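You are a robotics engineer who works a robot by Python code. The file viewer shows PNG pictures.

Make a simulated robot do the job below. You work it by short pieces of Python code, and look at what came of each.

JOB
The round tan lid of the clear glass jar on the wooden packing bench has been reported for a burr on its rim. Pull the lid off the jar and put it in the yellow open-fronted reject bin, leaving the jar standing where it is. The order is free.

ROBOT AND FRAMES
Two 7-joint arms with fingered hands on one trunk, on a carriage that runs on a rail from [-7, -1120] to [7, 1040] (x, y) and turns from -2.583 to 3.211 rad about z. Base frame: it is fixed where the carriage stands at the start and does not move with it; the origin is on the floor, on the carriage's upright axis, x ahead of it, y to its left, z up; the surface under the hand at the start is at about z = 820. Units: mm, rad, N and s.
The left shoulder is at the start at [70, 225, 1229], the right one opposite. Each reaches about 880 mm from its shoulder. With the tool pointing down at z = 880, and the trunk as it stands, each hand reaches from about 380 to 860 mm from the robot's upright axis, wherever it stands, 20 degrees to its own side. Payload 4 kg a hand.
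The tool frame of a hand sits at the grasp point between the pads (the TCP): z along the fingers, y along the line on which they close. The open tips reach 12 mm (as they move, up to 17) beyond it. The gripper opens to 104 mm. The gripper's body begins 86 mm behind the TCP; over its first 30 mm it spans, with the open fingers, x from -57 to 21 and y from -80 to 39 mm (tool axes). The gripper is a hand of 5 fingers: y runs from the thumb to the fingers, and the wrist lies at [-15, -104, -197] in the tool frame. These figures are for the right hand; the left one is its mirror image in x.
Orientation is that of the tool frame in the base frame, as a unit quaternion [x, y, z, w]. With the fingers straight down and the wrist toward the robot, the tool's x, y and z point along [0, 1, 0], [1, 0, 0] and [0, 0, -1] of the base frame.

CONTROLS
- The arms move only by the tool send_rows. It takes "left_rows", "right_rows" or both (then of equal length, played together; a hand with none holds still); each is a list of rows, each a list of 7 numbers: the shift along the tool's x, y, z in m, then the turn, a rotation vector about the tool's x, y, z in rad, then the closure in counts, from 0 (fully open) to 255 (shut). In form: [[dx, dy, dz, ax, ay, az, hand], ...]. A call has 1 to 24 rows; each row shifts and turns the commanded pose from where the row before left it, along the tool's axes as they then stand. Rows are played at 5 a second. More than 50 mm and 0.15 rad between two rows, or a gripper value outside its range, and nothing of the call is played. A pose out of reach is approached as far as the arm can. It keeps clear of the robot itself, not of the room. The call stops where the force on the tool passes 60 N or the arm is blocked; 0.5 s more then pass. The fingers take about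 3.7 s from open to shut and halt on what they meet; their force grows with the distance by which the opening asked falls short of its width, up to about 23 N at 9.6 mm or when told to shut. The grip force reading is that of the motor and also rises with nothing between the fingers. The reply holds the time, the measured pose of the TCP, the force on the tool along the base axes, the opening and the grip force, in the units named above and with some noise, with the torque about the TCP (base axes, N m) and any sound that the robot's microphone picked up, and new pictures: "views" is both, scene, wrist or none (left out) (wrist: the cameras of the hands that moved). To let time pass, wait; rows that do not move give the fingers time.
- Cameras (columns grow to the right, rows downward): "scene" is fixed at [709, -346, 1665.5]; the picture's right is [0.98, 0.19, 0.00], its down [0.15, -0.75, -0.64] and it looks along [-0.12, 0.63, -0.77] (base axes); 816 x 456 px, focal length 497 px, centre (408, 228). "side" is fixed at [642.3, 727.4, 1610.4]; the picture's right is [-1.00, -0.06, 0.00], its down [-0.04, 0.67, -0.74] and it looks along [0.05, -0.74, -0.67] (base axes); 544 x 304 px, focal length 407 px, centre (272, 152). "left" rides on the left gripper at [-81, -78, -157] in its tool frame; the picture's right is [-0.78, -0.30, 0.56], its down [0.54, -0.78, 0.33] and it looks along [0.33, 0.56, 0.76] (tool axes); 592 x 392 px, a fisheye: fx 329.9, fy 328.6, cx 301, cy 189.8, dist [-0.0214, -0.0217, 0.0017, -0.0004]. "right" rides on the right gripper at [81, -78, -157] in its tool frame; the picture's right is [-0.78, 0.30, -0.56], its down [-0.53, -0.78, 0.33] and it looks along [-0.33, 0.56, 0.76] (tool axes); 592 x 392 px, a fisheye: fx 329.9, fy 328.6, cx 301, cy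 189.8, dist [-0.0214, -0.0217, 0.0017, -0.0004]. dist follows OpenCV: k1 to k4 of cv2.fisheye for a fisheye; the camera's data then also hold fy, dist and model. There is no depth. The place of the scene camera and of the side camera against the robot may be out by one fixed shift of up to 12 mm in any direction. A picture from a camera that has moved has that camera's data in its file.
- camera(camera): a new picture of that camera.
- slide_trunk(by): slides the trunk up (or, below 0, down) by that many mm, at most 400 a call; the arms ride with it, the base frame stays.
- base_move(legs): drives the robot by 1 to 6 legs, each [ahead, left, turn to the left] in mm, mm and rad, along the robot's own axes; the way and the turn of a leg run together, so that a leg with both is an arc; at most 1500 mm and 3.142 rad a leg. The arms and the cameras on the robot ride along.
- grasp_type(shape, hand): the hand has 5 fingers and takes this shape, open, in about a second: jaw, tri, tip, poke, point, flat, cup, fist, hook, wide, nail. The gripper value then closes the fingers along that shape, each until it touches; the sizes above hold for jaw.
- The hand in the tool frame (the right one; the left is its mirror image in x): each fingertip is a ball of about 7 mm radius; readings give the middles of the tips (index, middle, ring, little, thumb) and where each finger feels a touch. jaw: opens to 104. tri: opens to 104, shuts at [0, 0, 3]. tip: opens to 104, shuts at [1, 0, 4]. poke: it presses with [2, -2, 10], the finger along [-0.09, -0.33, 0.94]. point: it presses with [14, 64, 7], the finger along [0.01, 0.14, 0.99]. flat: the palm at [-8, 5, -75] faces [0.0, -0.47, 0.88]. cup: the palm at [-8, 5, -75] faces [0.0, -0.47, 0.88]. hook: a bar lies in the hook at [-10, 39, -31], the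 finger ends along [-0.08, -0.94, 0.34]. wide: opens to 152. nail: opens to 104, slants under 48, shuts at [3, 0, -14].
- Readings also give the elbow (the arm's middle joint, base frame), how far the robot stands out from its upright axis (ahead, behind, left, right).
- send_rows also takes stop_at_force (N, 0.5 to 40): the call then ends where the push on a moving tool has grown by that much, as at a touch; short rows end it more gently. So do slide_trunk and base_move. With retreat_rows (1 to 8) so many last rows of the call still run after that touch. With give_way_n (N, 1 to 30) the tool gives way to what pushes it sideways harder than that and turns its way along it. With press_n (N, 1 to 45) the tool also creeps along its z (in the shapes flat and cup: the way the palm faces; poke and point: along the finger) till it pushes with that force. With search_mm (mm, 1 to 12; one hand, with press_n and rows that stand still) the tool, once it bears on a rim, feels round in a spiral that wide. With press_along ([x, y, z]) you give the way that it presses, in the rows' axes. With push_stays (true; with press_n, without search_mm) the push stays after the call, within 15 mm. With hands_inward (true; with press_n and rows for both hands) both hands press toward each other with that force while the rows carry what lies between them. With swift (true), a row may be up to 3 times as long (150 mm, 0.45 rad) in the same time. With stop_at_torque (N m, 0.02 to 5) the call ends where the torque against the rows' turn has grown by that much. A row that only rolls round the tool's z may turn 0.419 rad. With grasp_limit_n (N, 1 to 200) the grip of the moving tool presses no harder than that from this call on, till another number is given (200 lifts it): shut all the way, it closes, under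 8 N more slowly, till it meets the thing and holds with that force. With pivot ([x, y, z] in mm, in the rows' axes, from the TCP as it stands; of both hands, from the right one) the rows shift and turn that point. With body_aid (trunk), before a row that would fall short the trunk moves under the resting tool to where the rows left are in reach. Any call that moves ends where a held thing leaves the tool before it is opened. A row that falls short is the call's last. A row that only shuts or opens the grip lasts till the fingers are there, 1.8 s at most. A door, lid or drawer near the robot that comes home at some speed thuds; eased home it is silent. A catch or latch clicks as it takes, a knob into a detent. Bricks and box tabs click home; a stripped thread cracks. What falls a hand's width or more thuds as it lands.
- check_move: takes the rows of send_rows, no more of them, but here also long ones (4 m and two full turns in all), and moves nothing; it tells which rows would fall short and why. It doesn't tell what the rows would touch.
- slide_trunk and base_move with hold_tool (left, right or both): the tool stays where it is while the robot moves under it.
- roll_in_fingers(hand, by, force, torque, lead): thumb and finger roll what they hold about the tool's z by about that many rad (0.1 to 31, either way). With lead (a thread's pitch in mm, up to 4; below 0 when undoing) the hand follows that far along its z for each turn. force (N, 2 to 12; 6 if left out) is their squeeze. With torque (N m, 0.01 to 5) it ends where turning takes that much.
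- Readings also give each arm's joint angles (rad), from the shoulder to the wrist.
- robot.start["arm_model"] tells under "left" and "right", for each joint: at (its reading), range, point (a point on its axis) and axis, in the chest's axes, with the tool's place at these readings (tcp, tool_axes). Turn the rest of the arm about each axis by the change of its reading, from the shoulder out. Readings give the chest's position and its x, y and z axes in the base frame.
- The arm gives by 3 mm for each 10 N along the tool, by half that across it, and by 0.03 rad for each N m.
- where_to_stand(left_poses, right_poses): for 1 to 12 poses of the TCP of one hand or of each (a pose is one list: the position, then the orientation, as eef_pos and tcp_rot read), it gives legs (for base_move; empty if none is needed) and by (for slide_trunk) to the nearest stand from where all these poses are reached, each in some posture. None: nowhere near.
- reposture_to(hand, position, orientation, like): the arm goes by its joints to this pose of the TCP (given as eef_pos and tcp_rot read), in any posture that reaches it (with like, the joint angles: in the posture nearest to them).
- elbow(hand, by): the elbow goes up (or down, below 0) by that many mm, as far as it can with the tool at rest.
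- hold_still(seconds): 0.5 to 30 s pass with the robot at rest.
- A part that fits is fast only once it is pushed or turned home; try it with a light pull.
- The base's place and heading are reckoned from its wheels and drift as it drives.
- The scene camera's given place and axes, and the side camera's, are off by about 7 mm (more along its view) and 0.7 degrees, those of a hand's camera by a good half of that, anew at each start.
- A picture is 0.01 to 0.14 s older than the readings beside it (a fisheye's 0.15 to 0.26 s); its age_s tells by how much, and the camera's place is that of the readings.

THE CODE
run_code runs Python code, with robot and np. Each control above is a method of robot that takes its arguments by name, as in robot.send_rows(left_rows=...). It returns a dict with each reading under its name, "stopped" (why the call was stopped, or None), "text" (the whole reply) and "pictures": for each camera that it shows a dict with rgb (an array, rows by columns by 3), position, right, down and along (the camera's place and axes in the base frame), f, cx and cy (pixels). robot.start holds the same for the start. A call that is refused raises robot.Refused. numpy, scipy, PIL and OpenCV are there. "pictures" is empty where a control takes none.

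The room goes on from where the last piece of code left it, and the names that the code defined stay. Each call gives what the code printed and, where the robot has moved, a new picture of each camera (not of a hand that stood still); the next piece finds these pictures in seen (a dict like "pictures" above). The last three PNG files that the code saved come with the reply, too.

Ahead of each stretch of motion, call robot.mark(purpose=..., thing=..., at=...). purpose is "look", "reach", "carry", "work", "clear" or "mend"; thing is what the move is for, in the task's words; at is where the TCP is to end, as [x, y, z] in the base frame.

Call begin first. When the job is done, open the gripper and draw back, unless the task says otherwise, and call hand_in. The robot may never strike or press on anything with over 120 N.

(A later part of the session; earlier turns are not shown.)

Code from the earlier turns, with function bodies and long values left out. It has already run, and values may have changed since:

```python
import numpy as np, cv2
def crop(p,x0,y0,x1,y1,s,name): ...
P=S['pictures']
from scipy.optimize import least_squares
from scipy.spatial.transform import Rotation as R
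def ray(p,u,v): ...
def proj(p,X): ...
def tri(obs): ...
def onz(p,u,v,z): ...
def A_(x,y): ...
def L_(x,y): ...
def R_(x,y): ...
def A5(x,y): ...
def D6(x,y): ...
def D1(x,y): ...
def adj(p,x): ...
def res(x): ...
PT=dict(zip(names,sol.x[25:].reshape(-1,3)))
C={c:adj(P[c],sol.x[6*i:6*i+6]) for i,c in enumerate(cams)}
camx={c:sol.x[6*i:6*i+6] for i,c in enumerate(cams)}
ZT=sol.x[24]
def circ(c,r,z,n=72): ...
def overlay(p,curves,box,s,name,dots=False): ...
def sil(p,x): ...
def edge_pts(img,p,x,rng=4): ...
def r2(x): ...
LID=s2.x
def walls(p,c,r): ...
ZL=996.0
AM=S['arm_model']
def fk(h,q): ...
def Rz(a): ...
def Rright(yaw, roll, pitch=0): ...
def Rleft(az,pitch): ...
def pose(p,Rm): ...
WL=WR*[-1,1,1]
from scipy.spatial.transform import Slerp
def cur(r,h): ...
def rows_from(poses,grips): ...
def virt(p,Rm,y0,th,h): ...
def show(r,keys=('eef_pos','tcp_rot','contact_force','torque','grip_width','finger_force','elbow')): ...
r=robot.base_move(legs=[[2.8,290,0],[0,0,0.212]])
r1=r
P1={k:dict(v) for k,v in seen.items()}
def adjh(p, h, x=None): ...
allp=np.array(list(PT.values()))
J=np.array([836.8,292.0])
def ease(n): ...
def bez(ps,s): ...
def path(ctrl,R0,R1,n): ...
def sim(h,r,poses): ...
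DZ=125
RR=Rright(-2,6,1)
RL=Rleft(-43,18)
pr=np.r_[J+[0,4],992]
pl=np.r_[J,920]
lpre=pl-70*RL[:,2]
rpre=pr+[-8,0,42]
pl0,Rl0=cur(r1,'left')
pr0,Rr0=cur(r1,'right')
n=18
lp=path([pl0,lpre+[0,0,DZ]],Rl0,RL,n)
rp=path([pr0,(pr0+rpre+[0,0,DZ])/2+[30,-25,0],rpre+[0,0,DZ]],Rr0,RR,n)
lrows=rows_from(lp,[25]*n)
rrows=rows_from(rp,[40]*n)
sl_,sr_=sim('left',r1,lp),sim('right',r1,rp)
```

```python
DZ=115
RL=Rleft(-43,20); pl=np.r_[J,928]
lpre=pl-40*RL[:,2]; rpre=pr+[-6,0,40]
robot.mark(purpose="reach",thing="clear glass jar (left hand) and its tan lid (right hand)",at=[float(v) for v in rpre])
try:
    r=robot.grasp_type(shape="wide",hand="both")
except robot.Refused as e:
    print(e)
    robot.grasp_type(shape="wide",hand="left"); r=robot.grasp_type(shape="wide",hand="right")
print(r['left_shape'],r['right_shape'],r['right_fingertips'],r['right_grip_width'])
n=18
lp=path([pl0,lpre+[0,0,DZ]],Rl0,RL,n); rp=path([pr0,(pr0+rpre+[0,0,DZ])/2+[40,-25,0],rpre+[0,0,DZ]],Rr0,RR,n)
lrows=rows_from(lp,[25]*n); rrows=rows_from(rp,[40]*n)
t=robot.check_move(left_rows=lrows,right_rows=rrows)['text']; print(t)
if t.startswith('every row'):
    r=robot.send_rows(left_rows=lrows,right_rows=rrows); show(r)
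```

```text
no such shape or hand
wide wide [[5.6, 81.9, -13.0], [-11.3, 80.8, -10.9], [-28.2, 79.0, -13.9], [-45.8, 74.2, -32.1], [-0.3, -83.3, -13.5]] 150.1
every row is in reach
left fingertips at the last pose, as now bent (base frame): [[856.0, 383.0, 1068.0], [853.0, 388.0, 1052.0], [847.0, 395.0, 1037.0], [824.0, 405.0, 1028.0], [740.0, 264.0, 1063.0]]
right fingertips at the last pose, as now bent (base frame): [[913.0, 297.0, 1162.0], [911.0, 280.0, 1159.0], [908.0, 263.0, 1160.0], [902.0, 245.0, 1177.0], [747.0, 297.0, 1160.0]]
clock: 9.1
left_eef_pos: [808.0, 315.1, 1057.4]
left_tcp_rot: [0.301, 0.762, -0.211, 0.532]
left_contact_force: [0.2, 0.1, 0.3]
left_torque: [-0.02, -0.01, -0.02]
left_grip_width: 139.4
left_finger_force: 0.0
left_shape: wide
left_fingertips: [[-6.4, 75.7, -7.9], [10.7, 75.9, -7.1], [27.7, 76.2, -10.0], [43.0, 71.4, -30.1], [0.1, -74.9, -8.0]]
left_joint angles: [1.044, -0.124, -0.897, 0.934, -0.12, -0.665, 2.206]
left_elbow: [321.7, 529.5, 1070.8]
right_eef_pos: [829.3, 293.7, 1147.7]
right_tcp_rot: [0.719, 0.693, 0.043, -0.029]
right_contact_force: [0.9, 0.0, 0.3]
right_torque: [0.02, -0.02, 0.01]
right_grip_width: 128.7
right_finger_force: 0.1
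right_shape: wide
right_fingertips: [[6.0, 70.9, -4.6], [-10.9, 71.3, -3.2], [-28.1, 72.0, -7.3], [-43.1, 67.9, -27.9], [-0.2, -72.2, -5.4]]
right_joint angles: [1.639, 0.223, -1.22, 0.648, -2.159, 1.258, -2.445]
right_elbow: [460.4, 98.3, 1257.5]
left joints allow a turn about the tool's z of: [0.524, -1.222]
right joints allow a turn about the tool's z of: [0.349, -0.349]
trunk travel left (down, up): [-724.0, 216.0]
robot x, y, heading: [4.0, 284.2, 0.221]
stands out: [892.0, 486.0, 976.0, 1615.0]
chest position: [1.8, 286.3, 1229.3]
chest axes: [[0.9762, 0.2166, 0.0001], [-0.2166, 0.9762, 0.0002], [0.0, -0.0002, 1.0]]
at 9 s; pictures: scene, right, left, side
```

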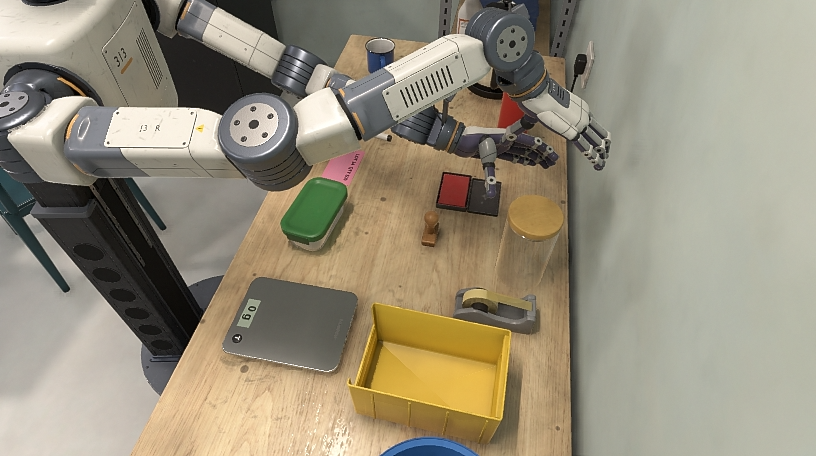

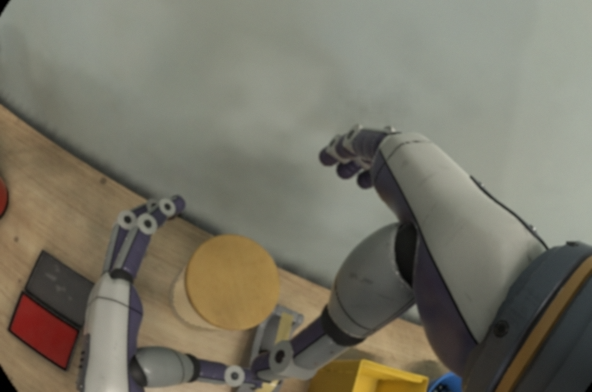

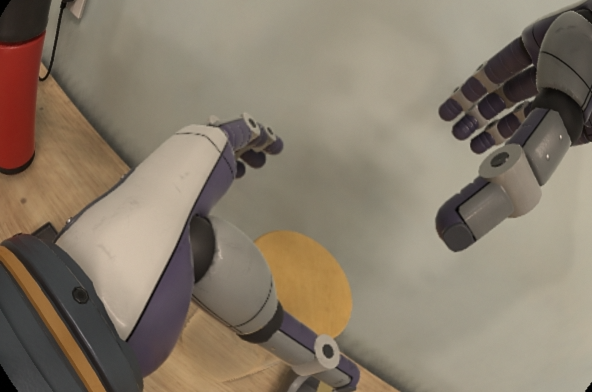

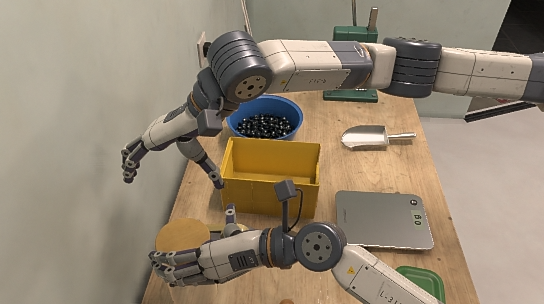

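```python
r2_=r; P2={k:dict(v) for k,v in seen.items()}
CL,CR=lp[-1],rp[-1]
def tips(r,h):
    p,Rm=cur(r,h); return np.array(r[h+'_fingertips'])@Rm.T+p
cv=[circ(J,49.5,ZL,48),circ(J,49.5,ZL-14,24),tips(r,'left'),tips(r,'right'),allp+[0,2.4,0]]
overlay(adjh(P2['right'],'right'),cv,(0,110,400,392),3,'a.png')
overlay(adjh(P2['left'],'left'),cv,(200,60,560,392),3,'b.png')
overlay(C['scene'],cv[2:4],(400,90,630,250),5,'c.png')
```

```text
at 9 s; pictures: a.png, b.png, c.png
```

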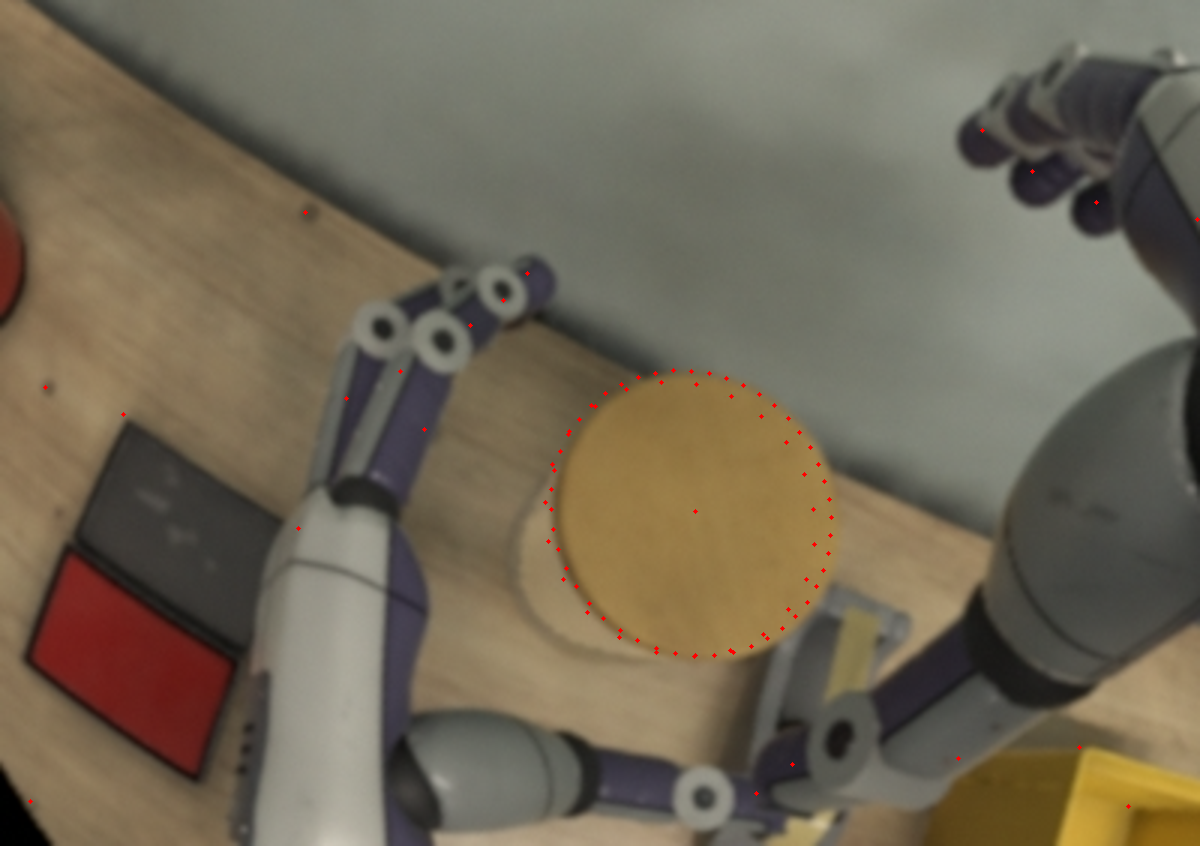

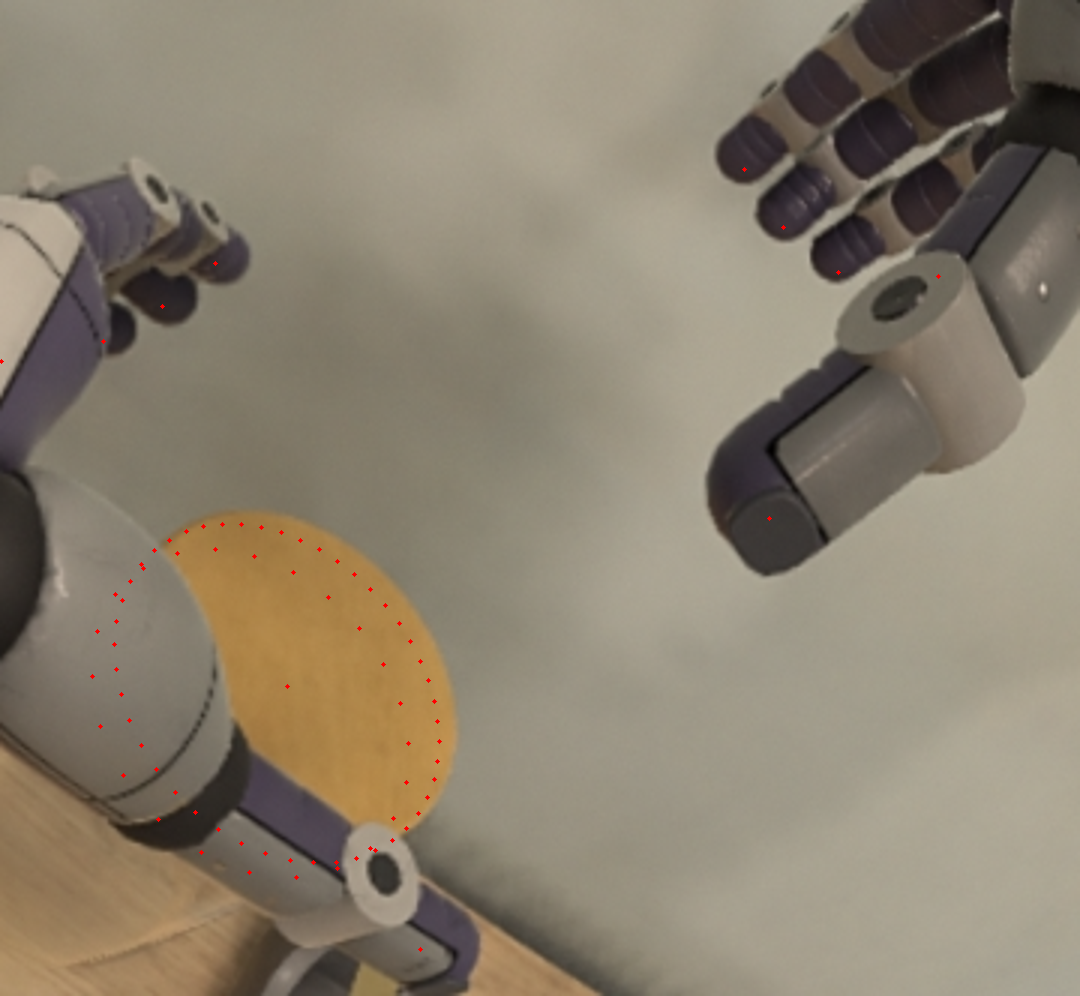

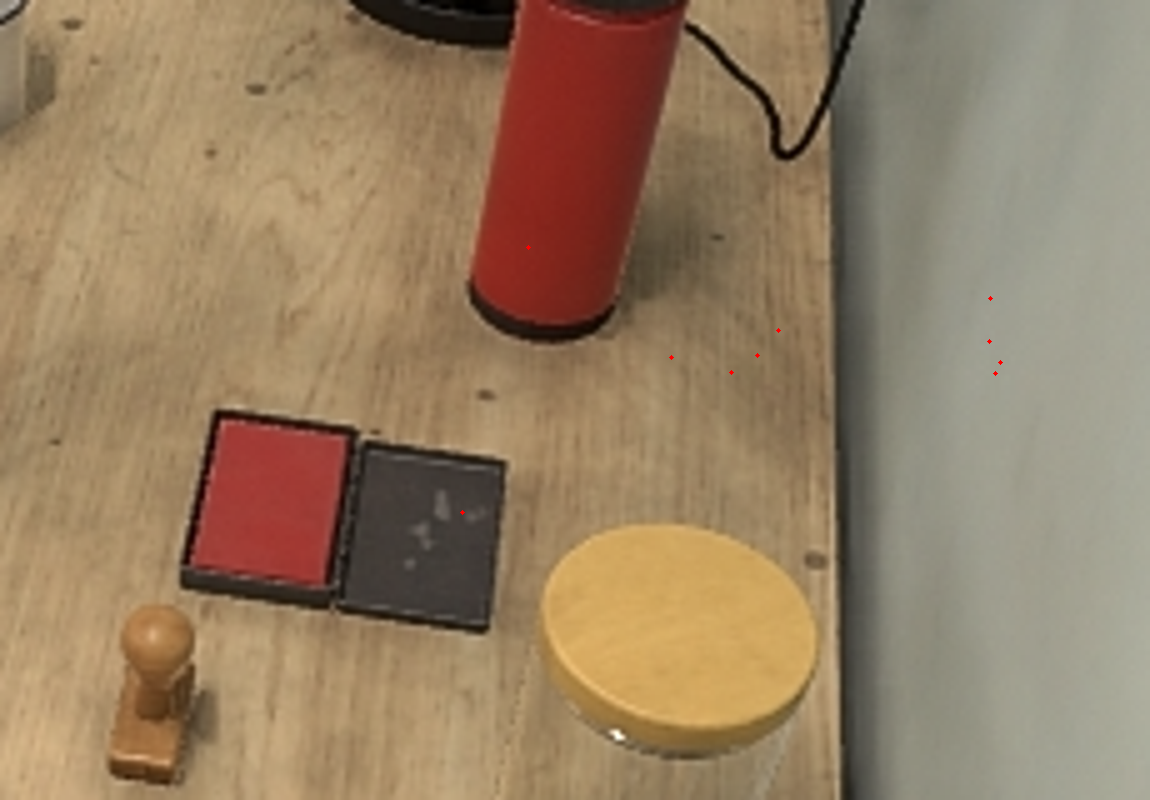

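```python
r=robot.slide_trunk(by=-DZ); show(r)
```

```text
clock: 11.2
left_eef_pos: [807.1, 317.1, 943.9]
left_tcp_rot: [0.3, 0.763, -0.211, 0.533]
left_contact_force: [0.0, 0.3, -1.0]
left_torque: [0.01, -0.01, 0.01]
left_grip_width: 139.4
left_finger_force: 0.0
left_shape: wide
left_fingertips: [[-6.4, 75.7, -7.9], [10.7, 75.9, -7.1], [27.7, 76.2, -10.0], [43.9, 71.4, -30.7], [0.1, -74.9, -8.0]]
left_joint angles: [1.044, -0.122, -0.899, 0.935, -0.119, -0.667, 2.206]
left_elbow: [321.5, 529.9, 955.3]
right_eef_pos: [827.5, 295.5, 1033.5]
right_tcp_rot: [0.719, 0.694, 0.043, -0.028]
right_contact_force: [0.2, -0.2, 0.5]
right_torque: [0.03, -0.01, -0.02]
right_grip_width: 128.7
right_finger_force: 0.0
right_shape: wide
right_fingertips: [[6.0, 70.9, -4.6], [-10.9, 71.3, -3.2], [-28.1, 72.0, -7.3], [-43.1, 67.9, -27.9], [-0.2, -72.2, -5.4]]
right_joint angles: [1.634, 0.223, -1.199, 0.656, -2.178, 1.267, -2.445]
right_elbow: [456.7, 98.7, 1141.5]
trunk travel left (down, up): [-609.0, 331.0]
robot x, y, heading: [4.0, 284.2, 0.221]
stands out: [891.0, 486.0, 976.0, 1615.0]
chest position: [0.8, 287.5, 1113.7]
chest axes: [[0.9762, 0.2167, 0.0006], [-0.2167, 0.9762, -0.0001], [-0.0006, 0.0, 1.0]]
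at 11 s; pictures: scene, right, left, side
```

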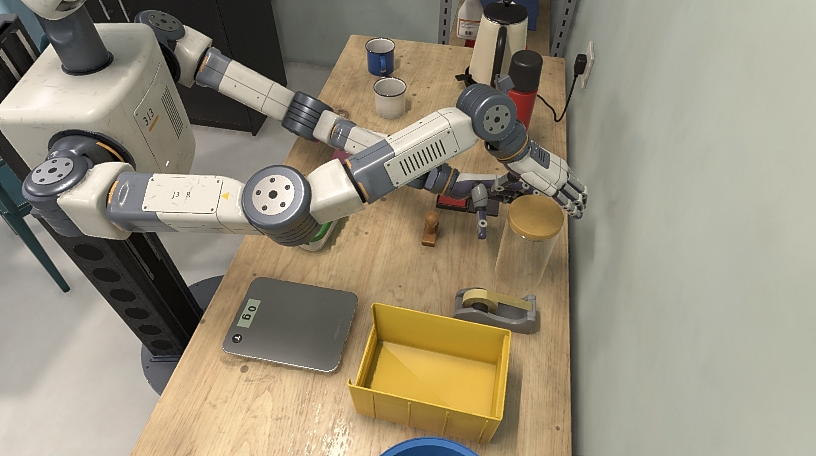

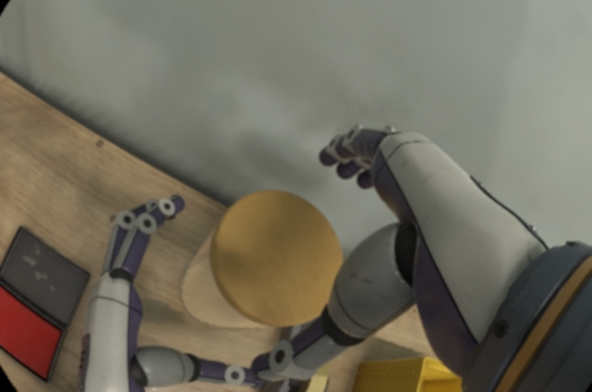

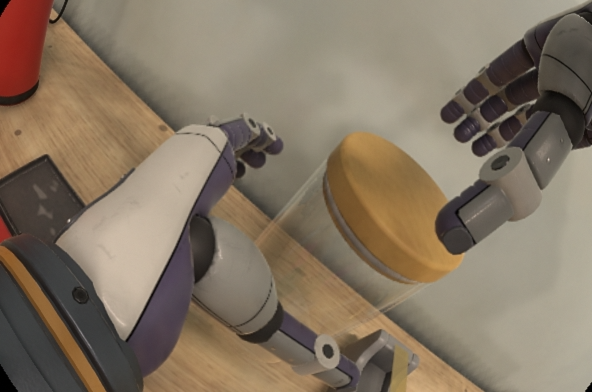

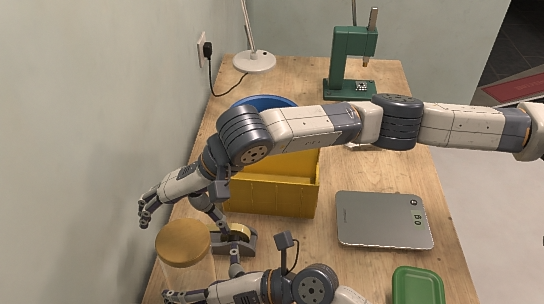

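```python
r3=r; P3={k:dict(v) for k,v in seen.items()}
cv=[circ(J,49.5,ZL,48),circ(J,49.5,ZL-14,48),tips(r,'left'),tips(r,'right'),allp+[0,2.4,0]]
overlay(adjh(P3['right'],'right'),cv,(140,110,400,392),4,'a.png')
overlay(adjh(P3['left'],'left'),cv,(230,80,540,392),4,'b.png')
crop(P3['left'],290,90,520,330,5,'c.png')
```

```text
at 11 s; pictures: a.png, b.png, c.png
```

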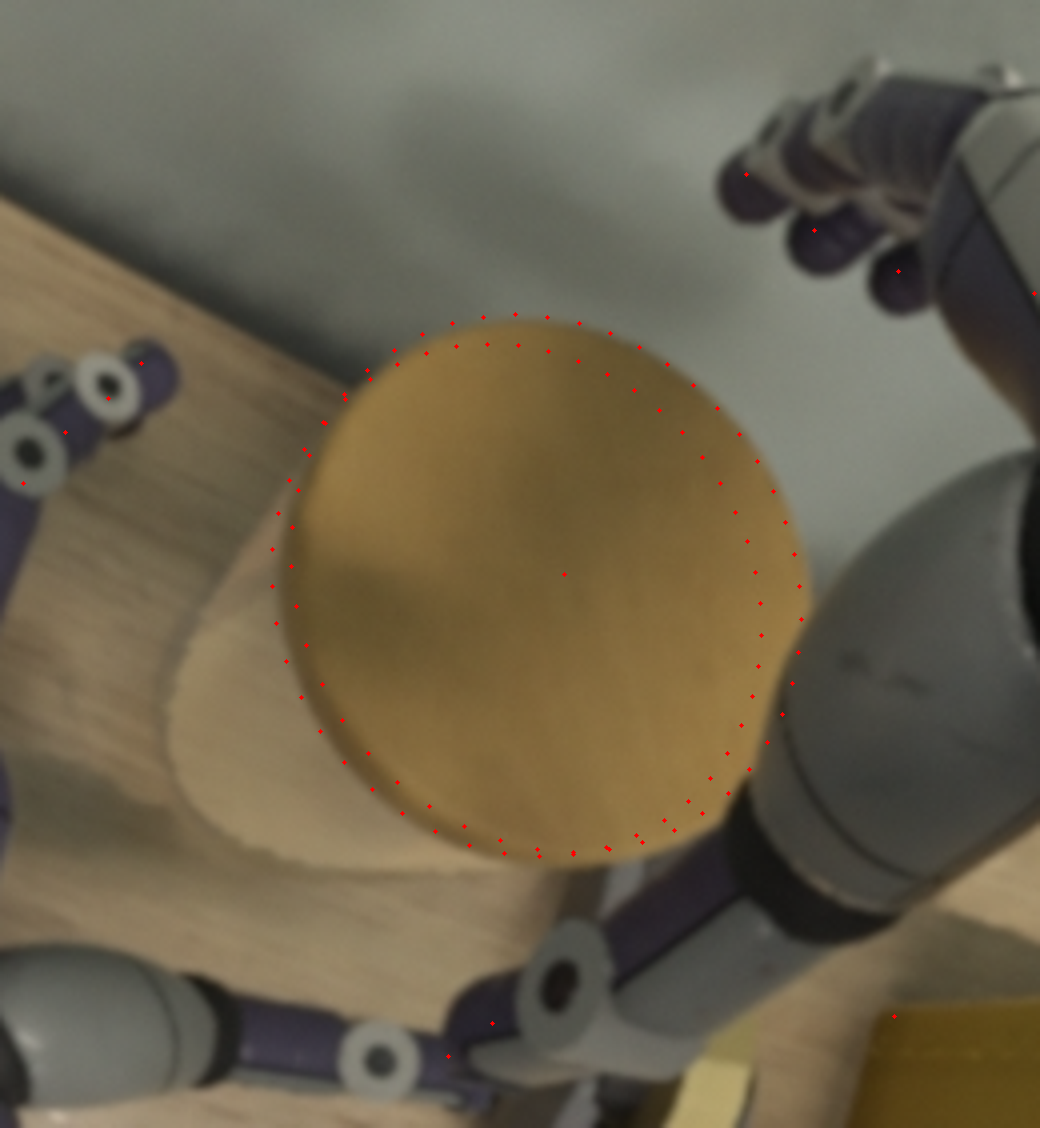

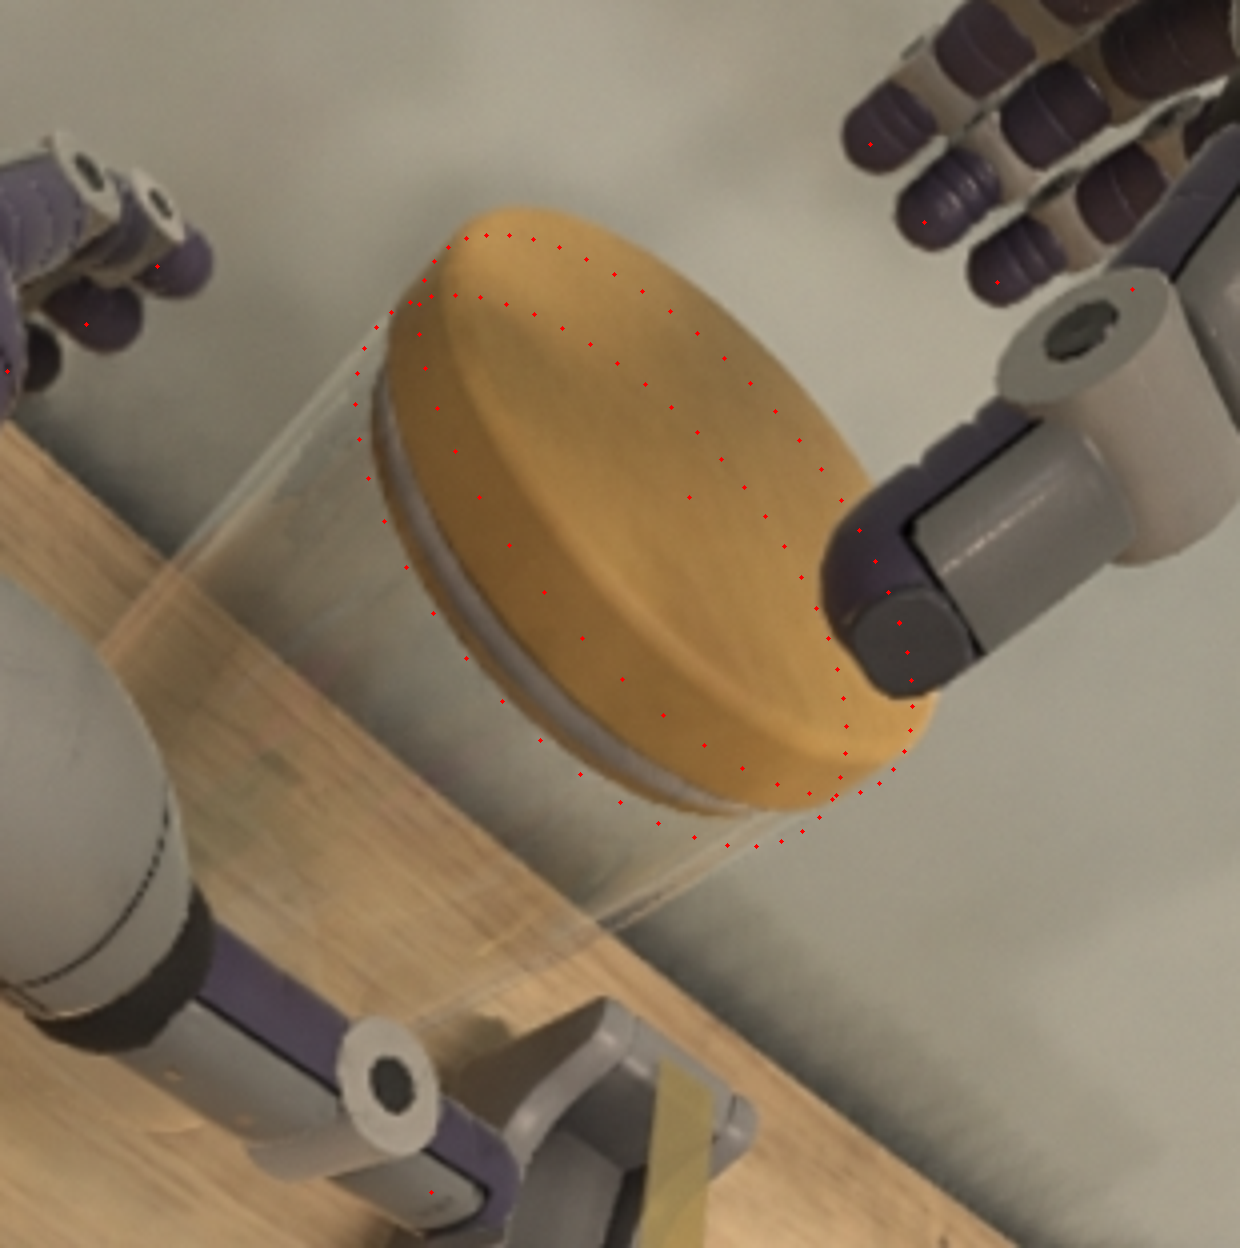

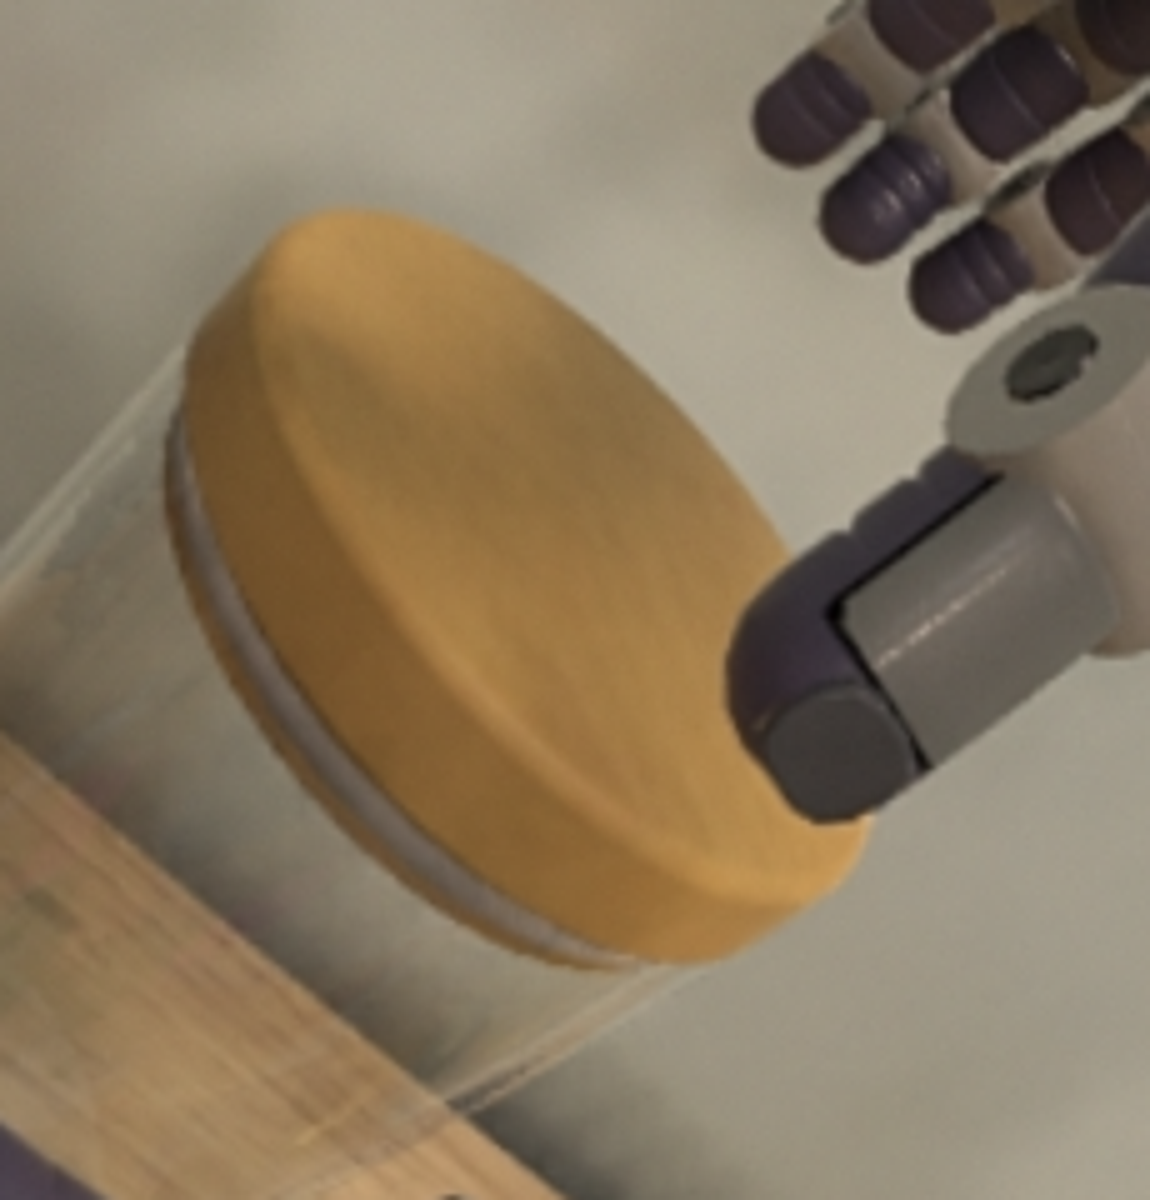

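```python
l3=lambda a:np.array(a,float)/4+[230,80]; q3=lambda a:np.array(a,float)/4+[140,110]; q2=lambda a:np.array(a,float)/3+[0,110]; l2=lambda a:np.array(a,float)/3+[200,60]
def dcurve(p,X,uv):
    c=proj(p,X); a,b=c[:-1],c[1:]; out=[]
    for u in uv:
        d=b-a; t=np.clip(((u-a)*d).sum(1)/(d*d).sum(1),0,1); e=u-(a+t[:,None]*d); i=np.argmin((e*e).sum(1))
        out.append((d[i,0]*e[i,1]-d[i,1]*e[i,0])/np.linalg.norm(d[i]))
    return np.array(out)
def f(x):
    c=x[:2]; zt,rad,th=x[2:5]; xl,xr=x[5:11],x[11:17]; dr=x[17:20]
    Lc=adjh(P3['left'],'left',xl); Rc=adjh(P3['right'],'right',xr); Rc2=adjh(P2['right'],'right',xr); Lc2=adjh(P2['left'],'left',xl)
    top=circ(c,rad-0.6,zt-0.6,200); bot=circ(c,rad,zt-th,200)
    o=[dcurve(Lc,top,l3([(470,222),(520,207),(600,228),(700,290),(790,375),(860,465),(936,705),(920,742)])),
       dcurve(Lc,circ(c,rad,zt-1.5,200),l3([(443,290),(470,390),(530,505),(620,620),(720,715),(800,757),(860,768)]))/2,
       dcurve(Lc,bot,l3([(388,350),(397,420),(440,520),(510,625),(600,722),(690,785),(770,810),(820,803)])),
       dcurve(Rc,top,q3([(520,319),(640,347),(740,432),(795,530),(811,590),(680,848),(600,869),(420,345),(350,405)])),
       dcurve(Rc,bot,q3([(279,570),(300,690),(380,795),(480,855)])),
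       dcurve(Rc2,top,q2([(690,370),(790,415),(838,510),(800,625),(710,661),(600,408)]))/2,
       dcurve(Lc2,top,l2([(180,530),(250,510),(340,542),(420,620),(457,730),(430,815)]))/3,
       (proj(Lc,tips(r3,'right')[:3])-l3([(878,137),(932,213),(1003,269)])).ravel()/1.5,
       (proj(Lc,tips(r3,'right')[4])-l3([(903,605)])).ravel()/5,
       (proj(Lc,tips(r3,'left')[:3])-l3([(177,262),(105,315),(27,358)])).ravel()/1.5,
       (proj(Rc,tips(r3,'right')[:3])-q3([(752,188),(822,240),(902,280)])).ravel()/1.5,
       (proj(Rc,tips(r3,'left')[0])-q3([(147,376)])).ravel()/1.5,
       (proj(Rc,PT['k5']+dr)-[99.5,143.5]).ravel(),
       (proj(Rc2,np.array([PT['k5'],PT['k4']])+dr)-q2([(309,212),(48,387)])).ravel(),
       (proj(Lc,np.array([PT['k5'],PT['k4']])+dr)-[(163,128),(17.5,132.5)]).ravel(),
       xl[:3]/2.5,xl[3:]/.006,xr[:3]/2.5,xr[3:]/.006,(dr-[0,2.4,0])/3]
    return np.concatenate(o)
s3=least_squares(f,np.r_[J,998,49.5,14,camx['left'],camx['right'],0,2.4,0],x_scale='jac')
print(s3.cost,s3.x,np.sqrt(np.diag(np.linalg.inv(s3.jac.T@s3.jac)))[:5])
XL,XR=s3.x[5:11],s3.x[11:17]
c=s3.x[:2];zt,rad,th=s3.x[2:5]
cv=[circ(c,rad,zt,48),circ(c,rad,zt-th,48),circ(c,44,zt-th-10,48),tips(r3,'left'),tips(r3,'right')]
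Lc=adjh(P3['left'],'left',XL)
overlay(Lc,cv+walls(Lc,c,49),(230,80,540,392),4,'b.png')
```

```text
11.751275469710208 [ 835.842  292.618 1000.507   49.962   13.243    0.23     2.02     0.527
    0.003    0.       0.005   -1.017    1.208    2.78     0.008    0.001
   -0.001   -0.292    3.208    1.605] [0.877 0.497 0.76  0.32  0.471]
at 11 s; pictures: b.png
```

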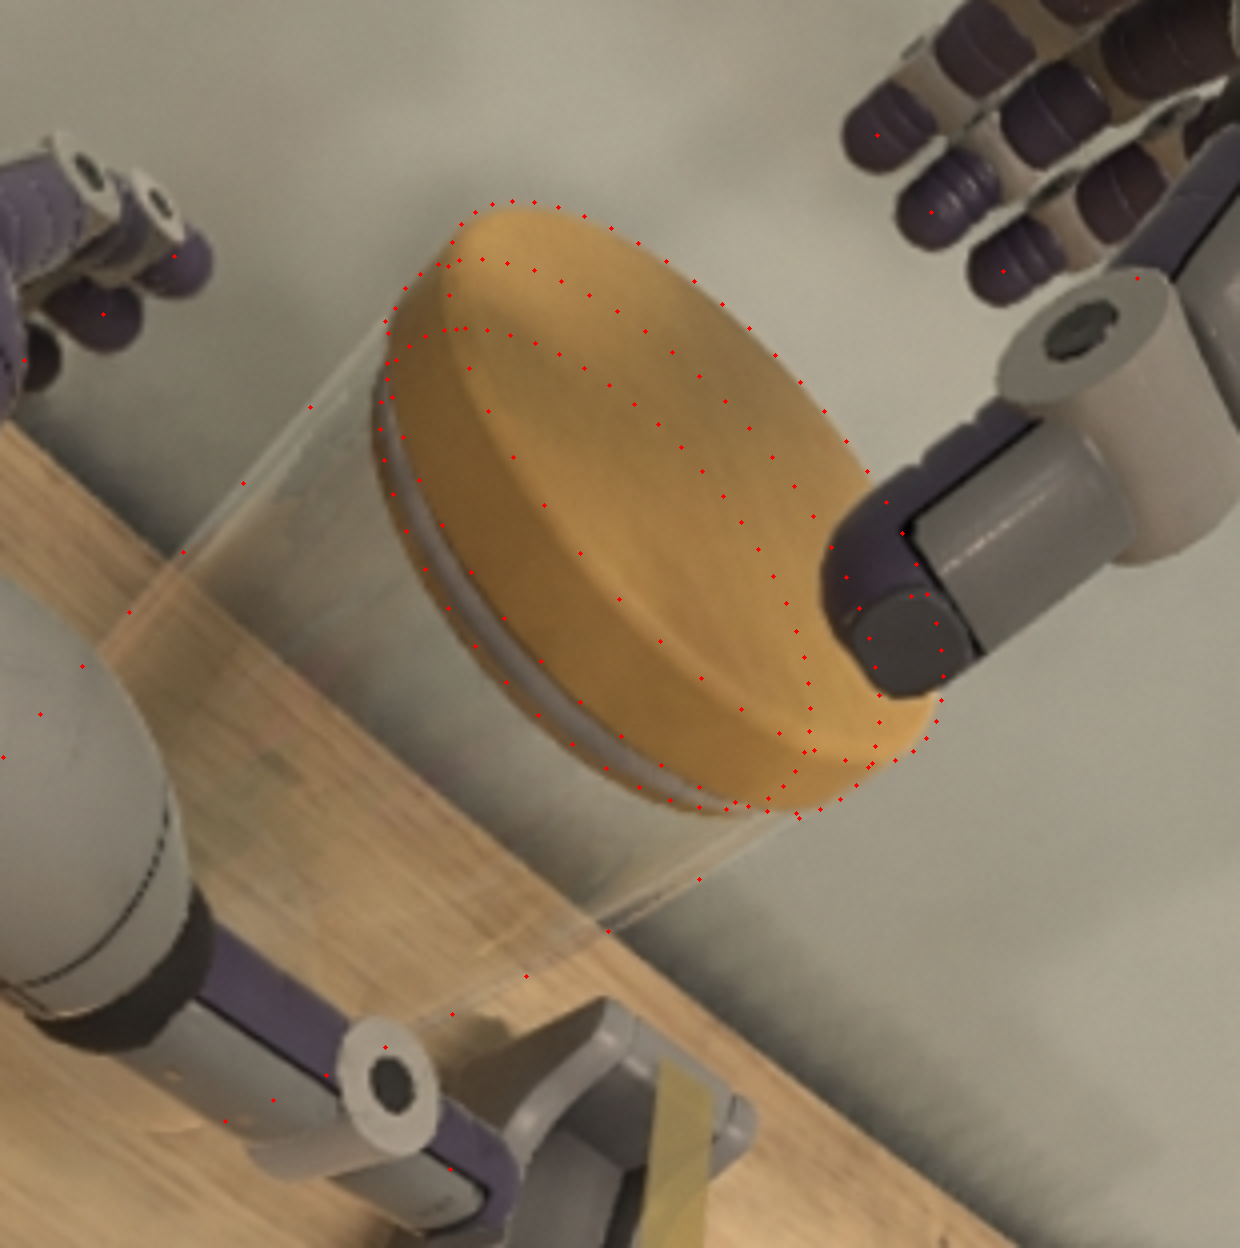

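```python
J=np.array([835.8,292.6])
fw=RL[:2,2]/np.linalg.norm(RL[:2,2])
pl=np.r_[J+2*fw,928]; pr=np.r_[J+[0,3.5],996.0]
pl0,Rl0=cur(r3,'left'); pr0,Rr0=cur(r3,'right')
n=6
lp=path([pl0,pl],Rl0,RL,n); rp=path([pr0,np.r_[pr[:2],1020],pr],Rr0,RR,n)
lp+= [lp[-1]]*5; rp+=[rp[-1]]*5
lrows=rows_from(lp,[30,36,43,50,58,66, 80,95,112,112,112]); rrows=rows_from(rp,[40,40,46,52,58,64, 64,64,64,64,64])
t=robot.check_move(left_rows=lrows,right_rows=rrows)['text']; print(t)
if t.startswith('every row'):
    robot.mark(purpose="reach",thing="clear glass jar (left hand holds it) and its tan lid (right hand)",at=[float(v) for v in pl])
    r=robot.send_rows(left_rows=lrows,right_rows=rrows); show(r)
```

```text
every row is in reach
left fingertips at the last pose, as now bent (base frame): [[885.0, 349.0, 935.0], [882.0, 353.0, 919.0], [876.0, 359.0, 904.0], [855.0, 372.0, 896.0], [780.0, 240.0, 929.0]]
right fingertips at the last pose, as now bent (base frame): [[908.0, 299.0, 1002.0], [908.0, 282.0, 998.0], [908.0, 265.0, 1000.0], [904.0, 248.0, 1019.0], [765.0, 298.0, 999.0]]
clock: 14.7
left_eef_pos: [836.7, 289.7, 927.4]
left_tcp_rot: [0.302, 0.76, -0.21, 0.536]
left_contact_force: [-1.9, -0.2, 0.2]
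left_mean force: [-1.15, 0.83, 0.31]
left_torque: [0.01, 0.02, 0.01]
left_grip_width: 104.1
left_finger_force: 23.1
left_shape: wide
left_fingertips: [[-6.3, 57.0, 2.8], [10.8, 56.1, 4.3], [27.9, 54.5, 0.1], [42.6, 50.6, -15.1], [-1.2, -56.1, 2.9]]
left_touch: [[-8.2, 46.7, -23.3], [10.9, 50.9, 2.9], [26.5, 49.3, 2.1], -, [-2.2, -44.8, -19.1]]
left_joint angles: [1.189, -0.251, -1.096, 0.565, -0.147, -0.496, 2.468]
left_elbow: [340.8, 489.0, 1000.3]
right_eef_pos: [835.9, 295.8, 995.1]
right_tcp_rot: [0.719, 0.693, 0.045, -0.033]
right_contact_force: [0.0, 0.1, 0.3]
right_mean force: [-0.17, 0.13, 0.02]
right_torque: [-0.01, 0.02, 0.01]
right_grip_width: 113.1
right_finger_force: 0.0
right_shape: wide
right_fingertips: [[6.1, 62.9, 0.2], [-10.8, 64.9, 0.9], [-26.4, 63.7, -3.6], [-42.6, 59.8, -21.4], [-0.6, -63.8, -0.2]]
right_joint angles: [1.578, 0.22, -1.208, 0.635, -2.189, 1.201, -2.44]
right_elbow: [459.0, 100.1, 1122.1]
left joints allow a turn about the tool's z of: [0.349, -0.524]
right joints allow a turn about the tool's z of: [0.349, -0.349]
trunk travel left (down, up): [-609.0, 331.0]
robot x, y, heading: [4.0, 284.2, 0.221]
stands out: [892.0, 486.0, 976.0, 1615.0]
chest position: [1.0, 287.3, 1115.7]
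chest axes: [[0.9762, 0.2167, 0.0003], [-0.2167, 0.9762, -0.0002], [-0.0003, 0.0001, 1.0]]
at 15 s; pictures: scene, right, left, side
```

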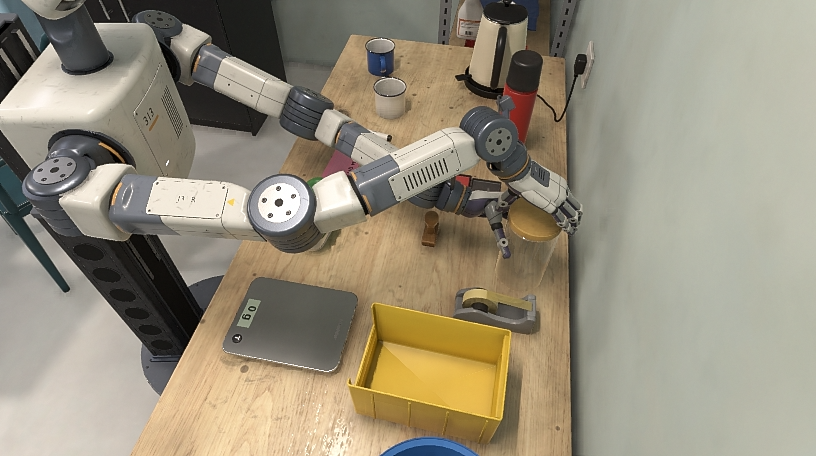

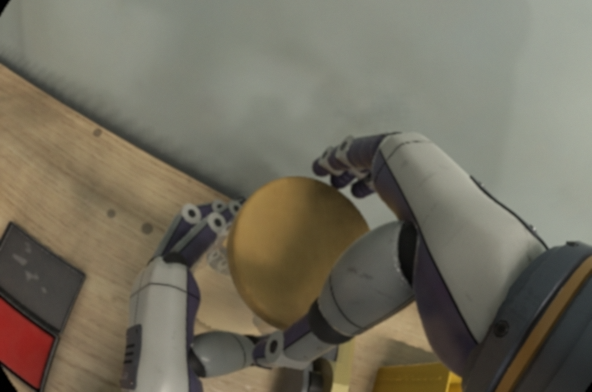

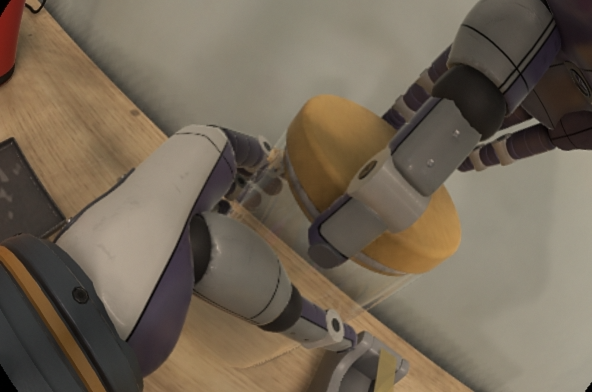

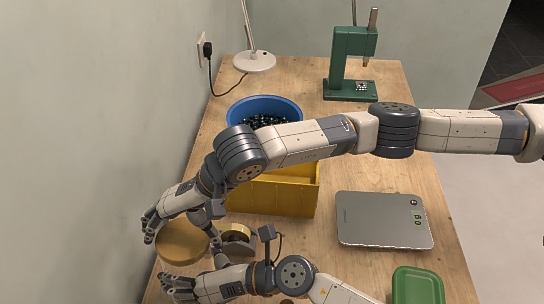

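```python
r4=r; P4={k:dict(v) for k,v in seen.items()}
print(tips(r,'right'))
cv=[circ(c,rad,zt,48),circ(c,rad,zt-th,48),circ(c,49,821,48),tips(r,'left'),tips(r,'right')]
Lc=adjh(P4['left'],'left',XL); Rc=adjh(P4['right'],'right',XR)
overlay(Lc,cv+walls(Lc,c,49),(180,60,540,392),3,'a.png')
overlay(Rc,cv,(120,110,420,392),4,'b.png')
q=dict(C['scene']);q['rgb']=P4['scene']['rgb']
overlay(q,[circ(LID,LID[3],LID[2],24),circ(LID,49,ZT,24)]+walls(q,LID,49),(410,150,600,310),6,'c.png')
```

```text
[[ 898.97   299.513  996.513]
 [ 900.378  282.729  993.981]
 [ 898.535  266.786  996.713]
 [ 893.722  248.888 1012.555]
 [ 772.127  297.583  994.281]]
at 15 s; pictures: a.png, b.png, c.png
```

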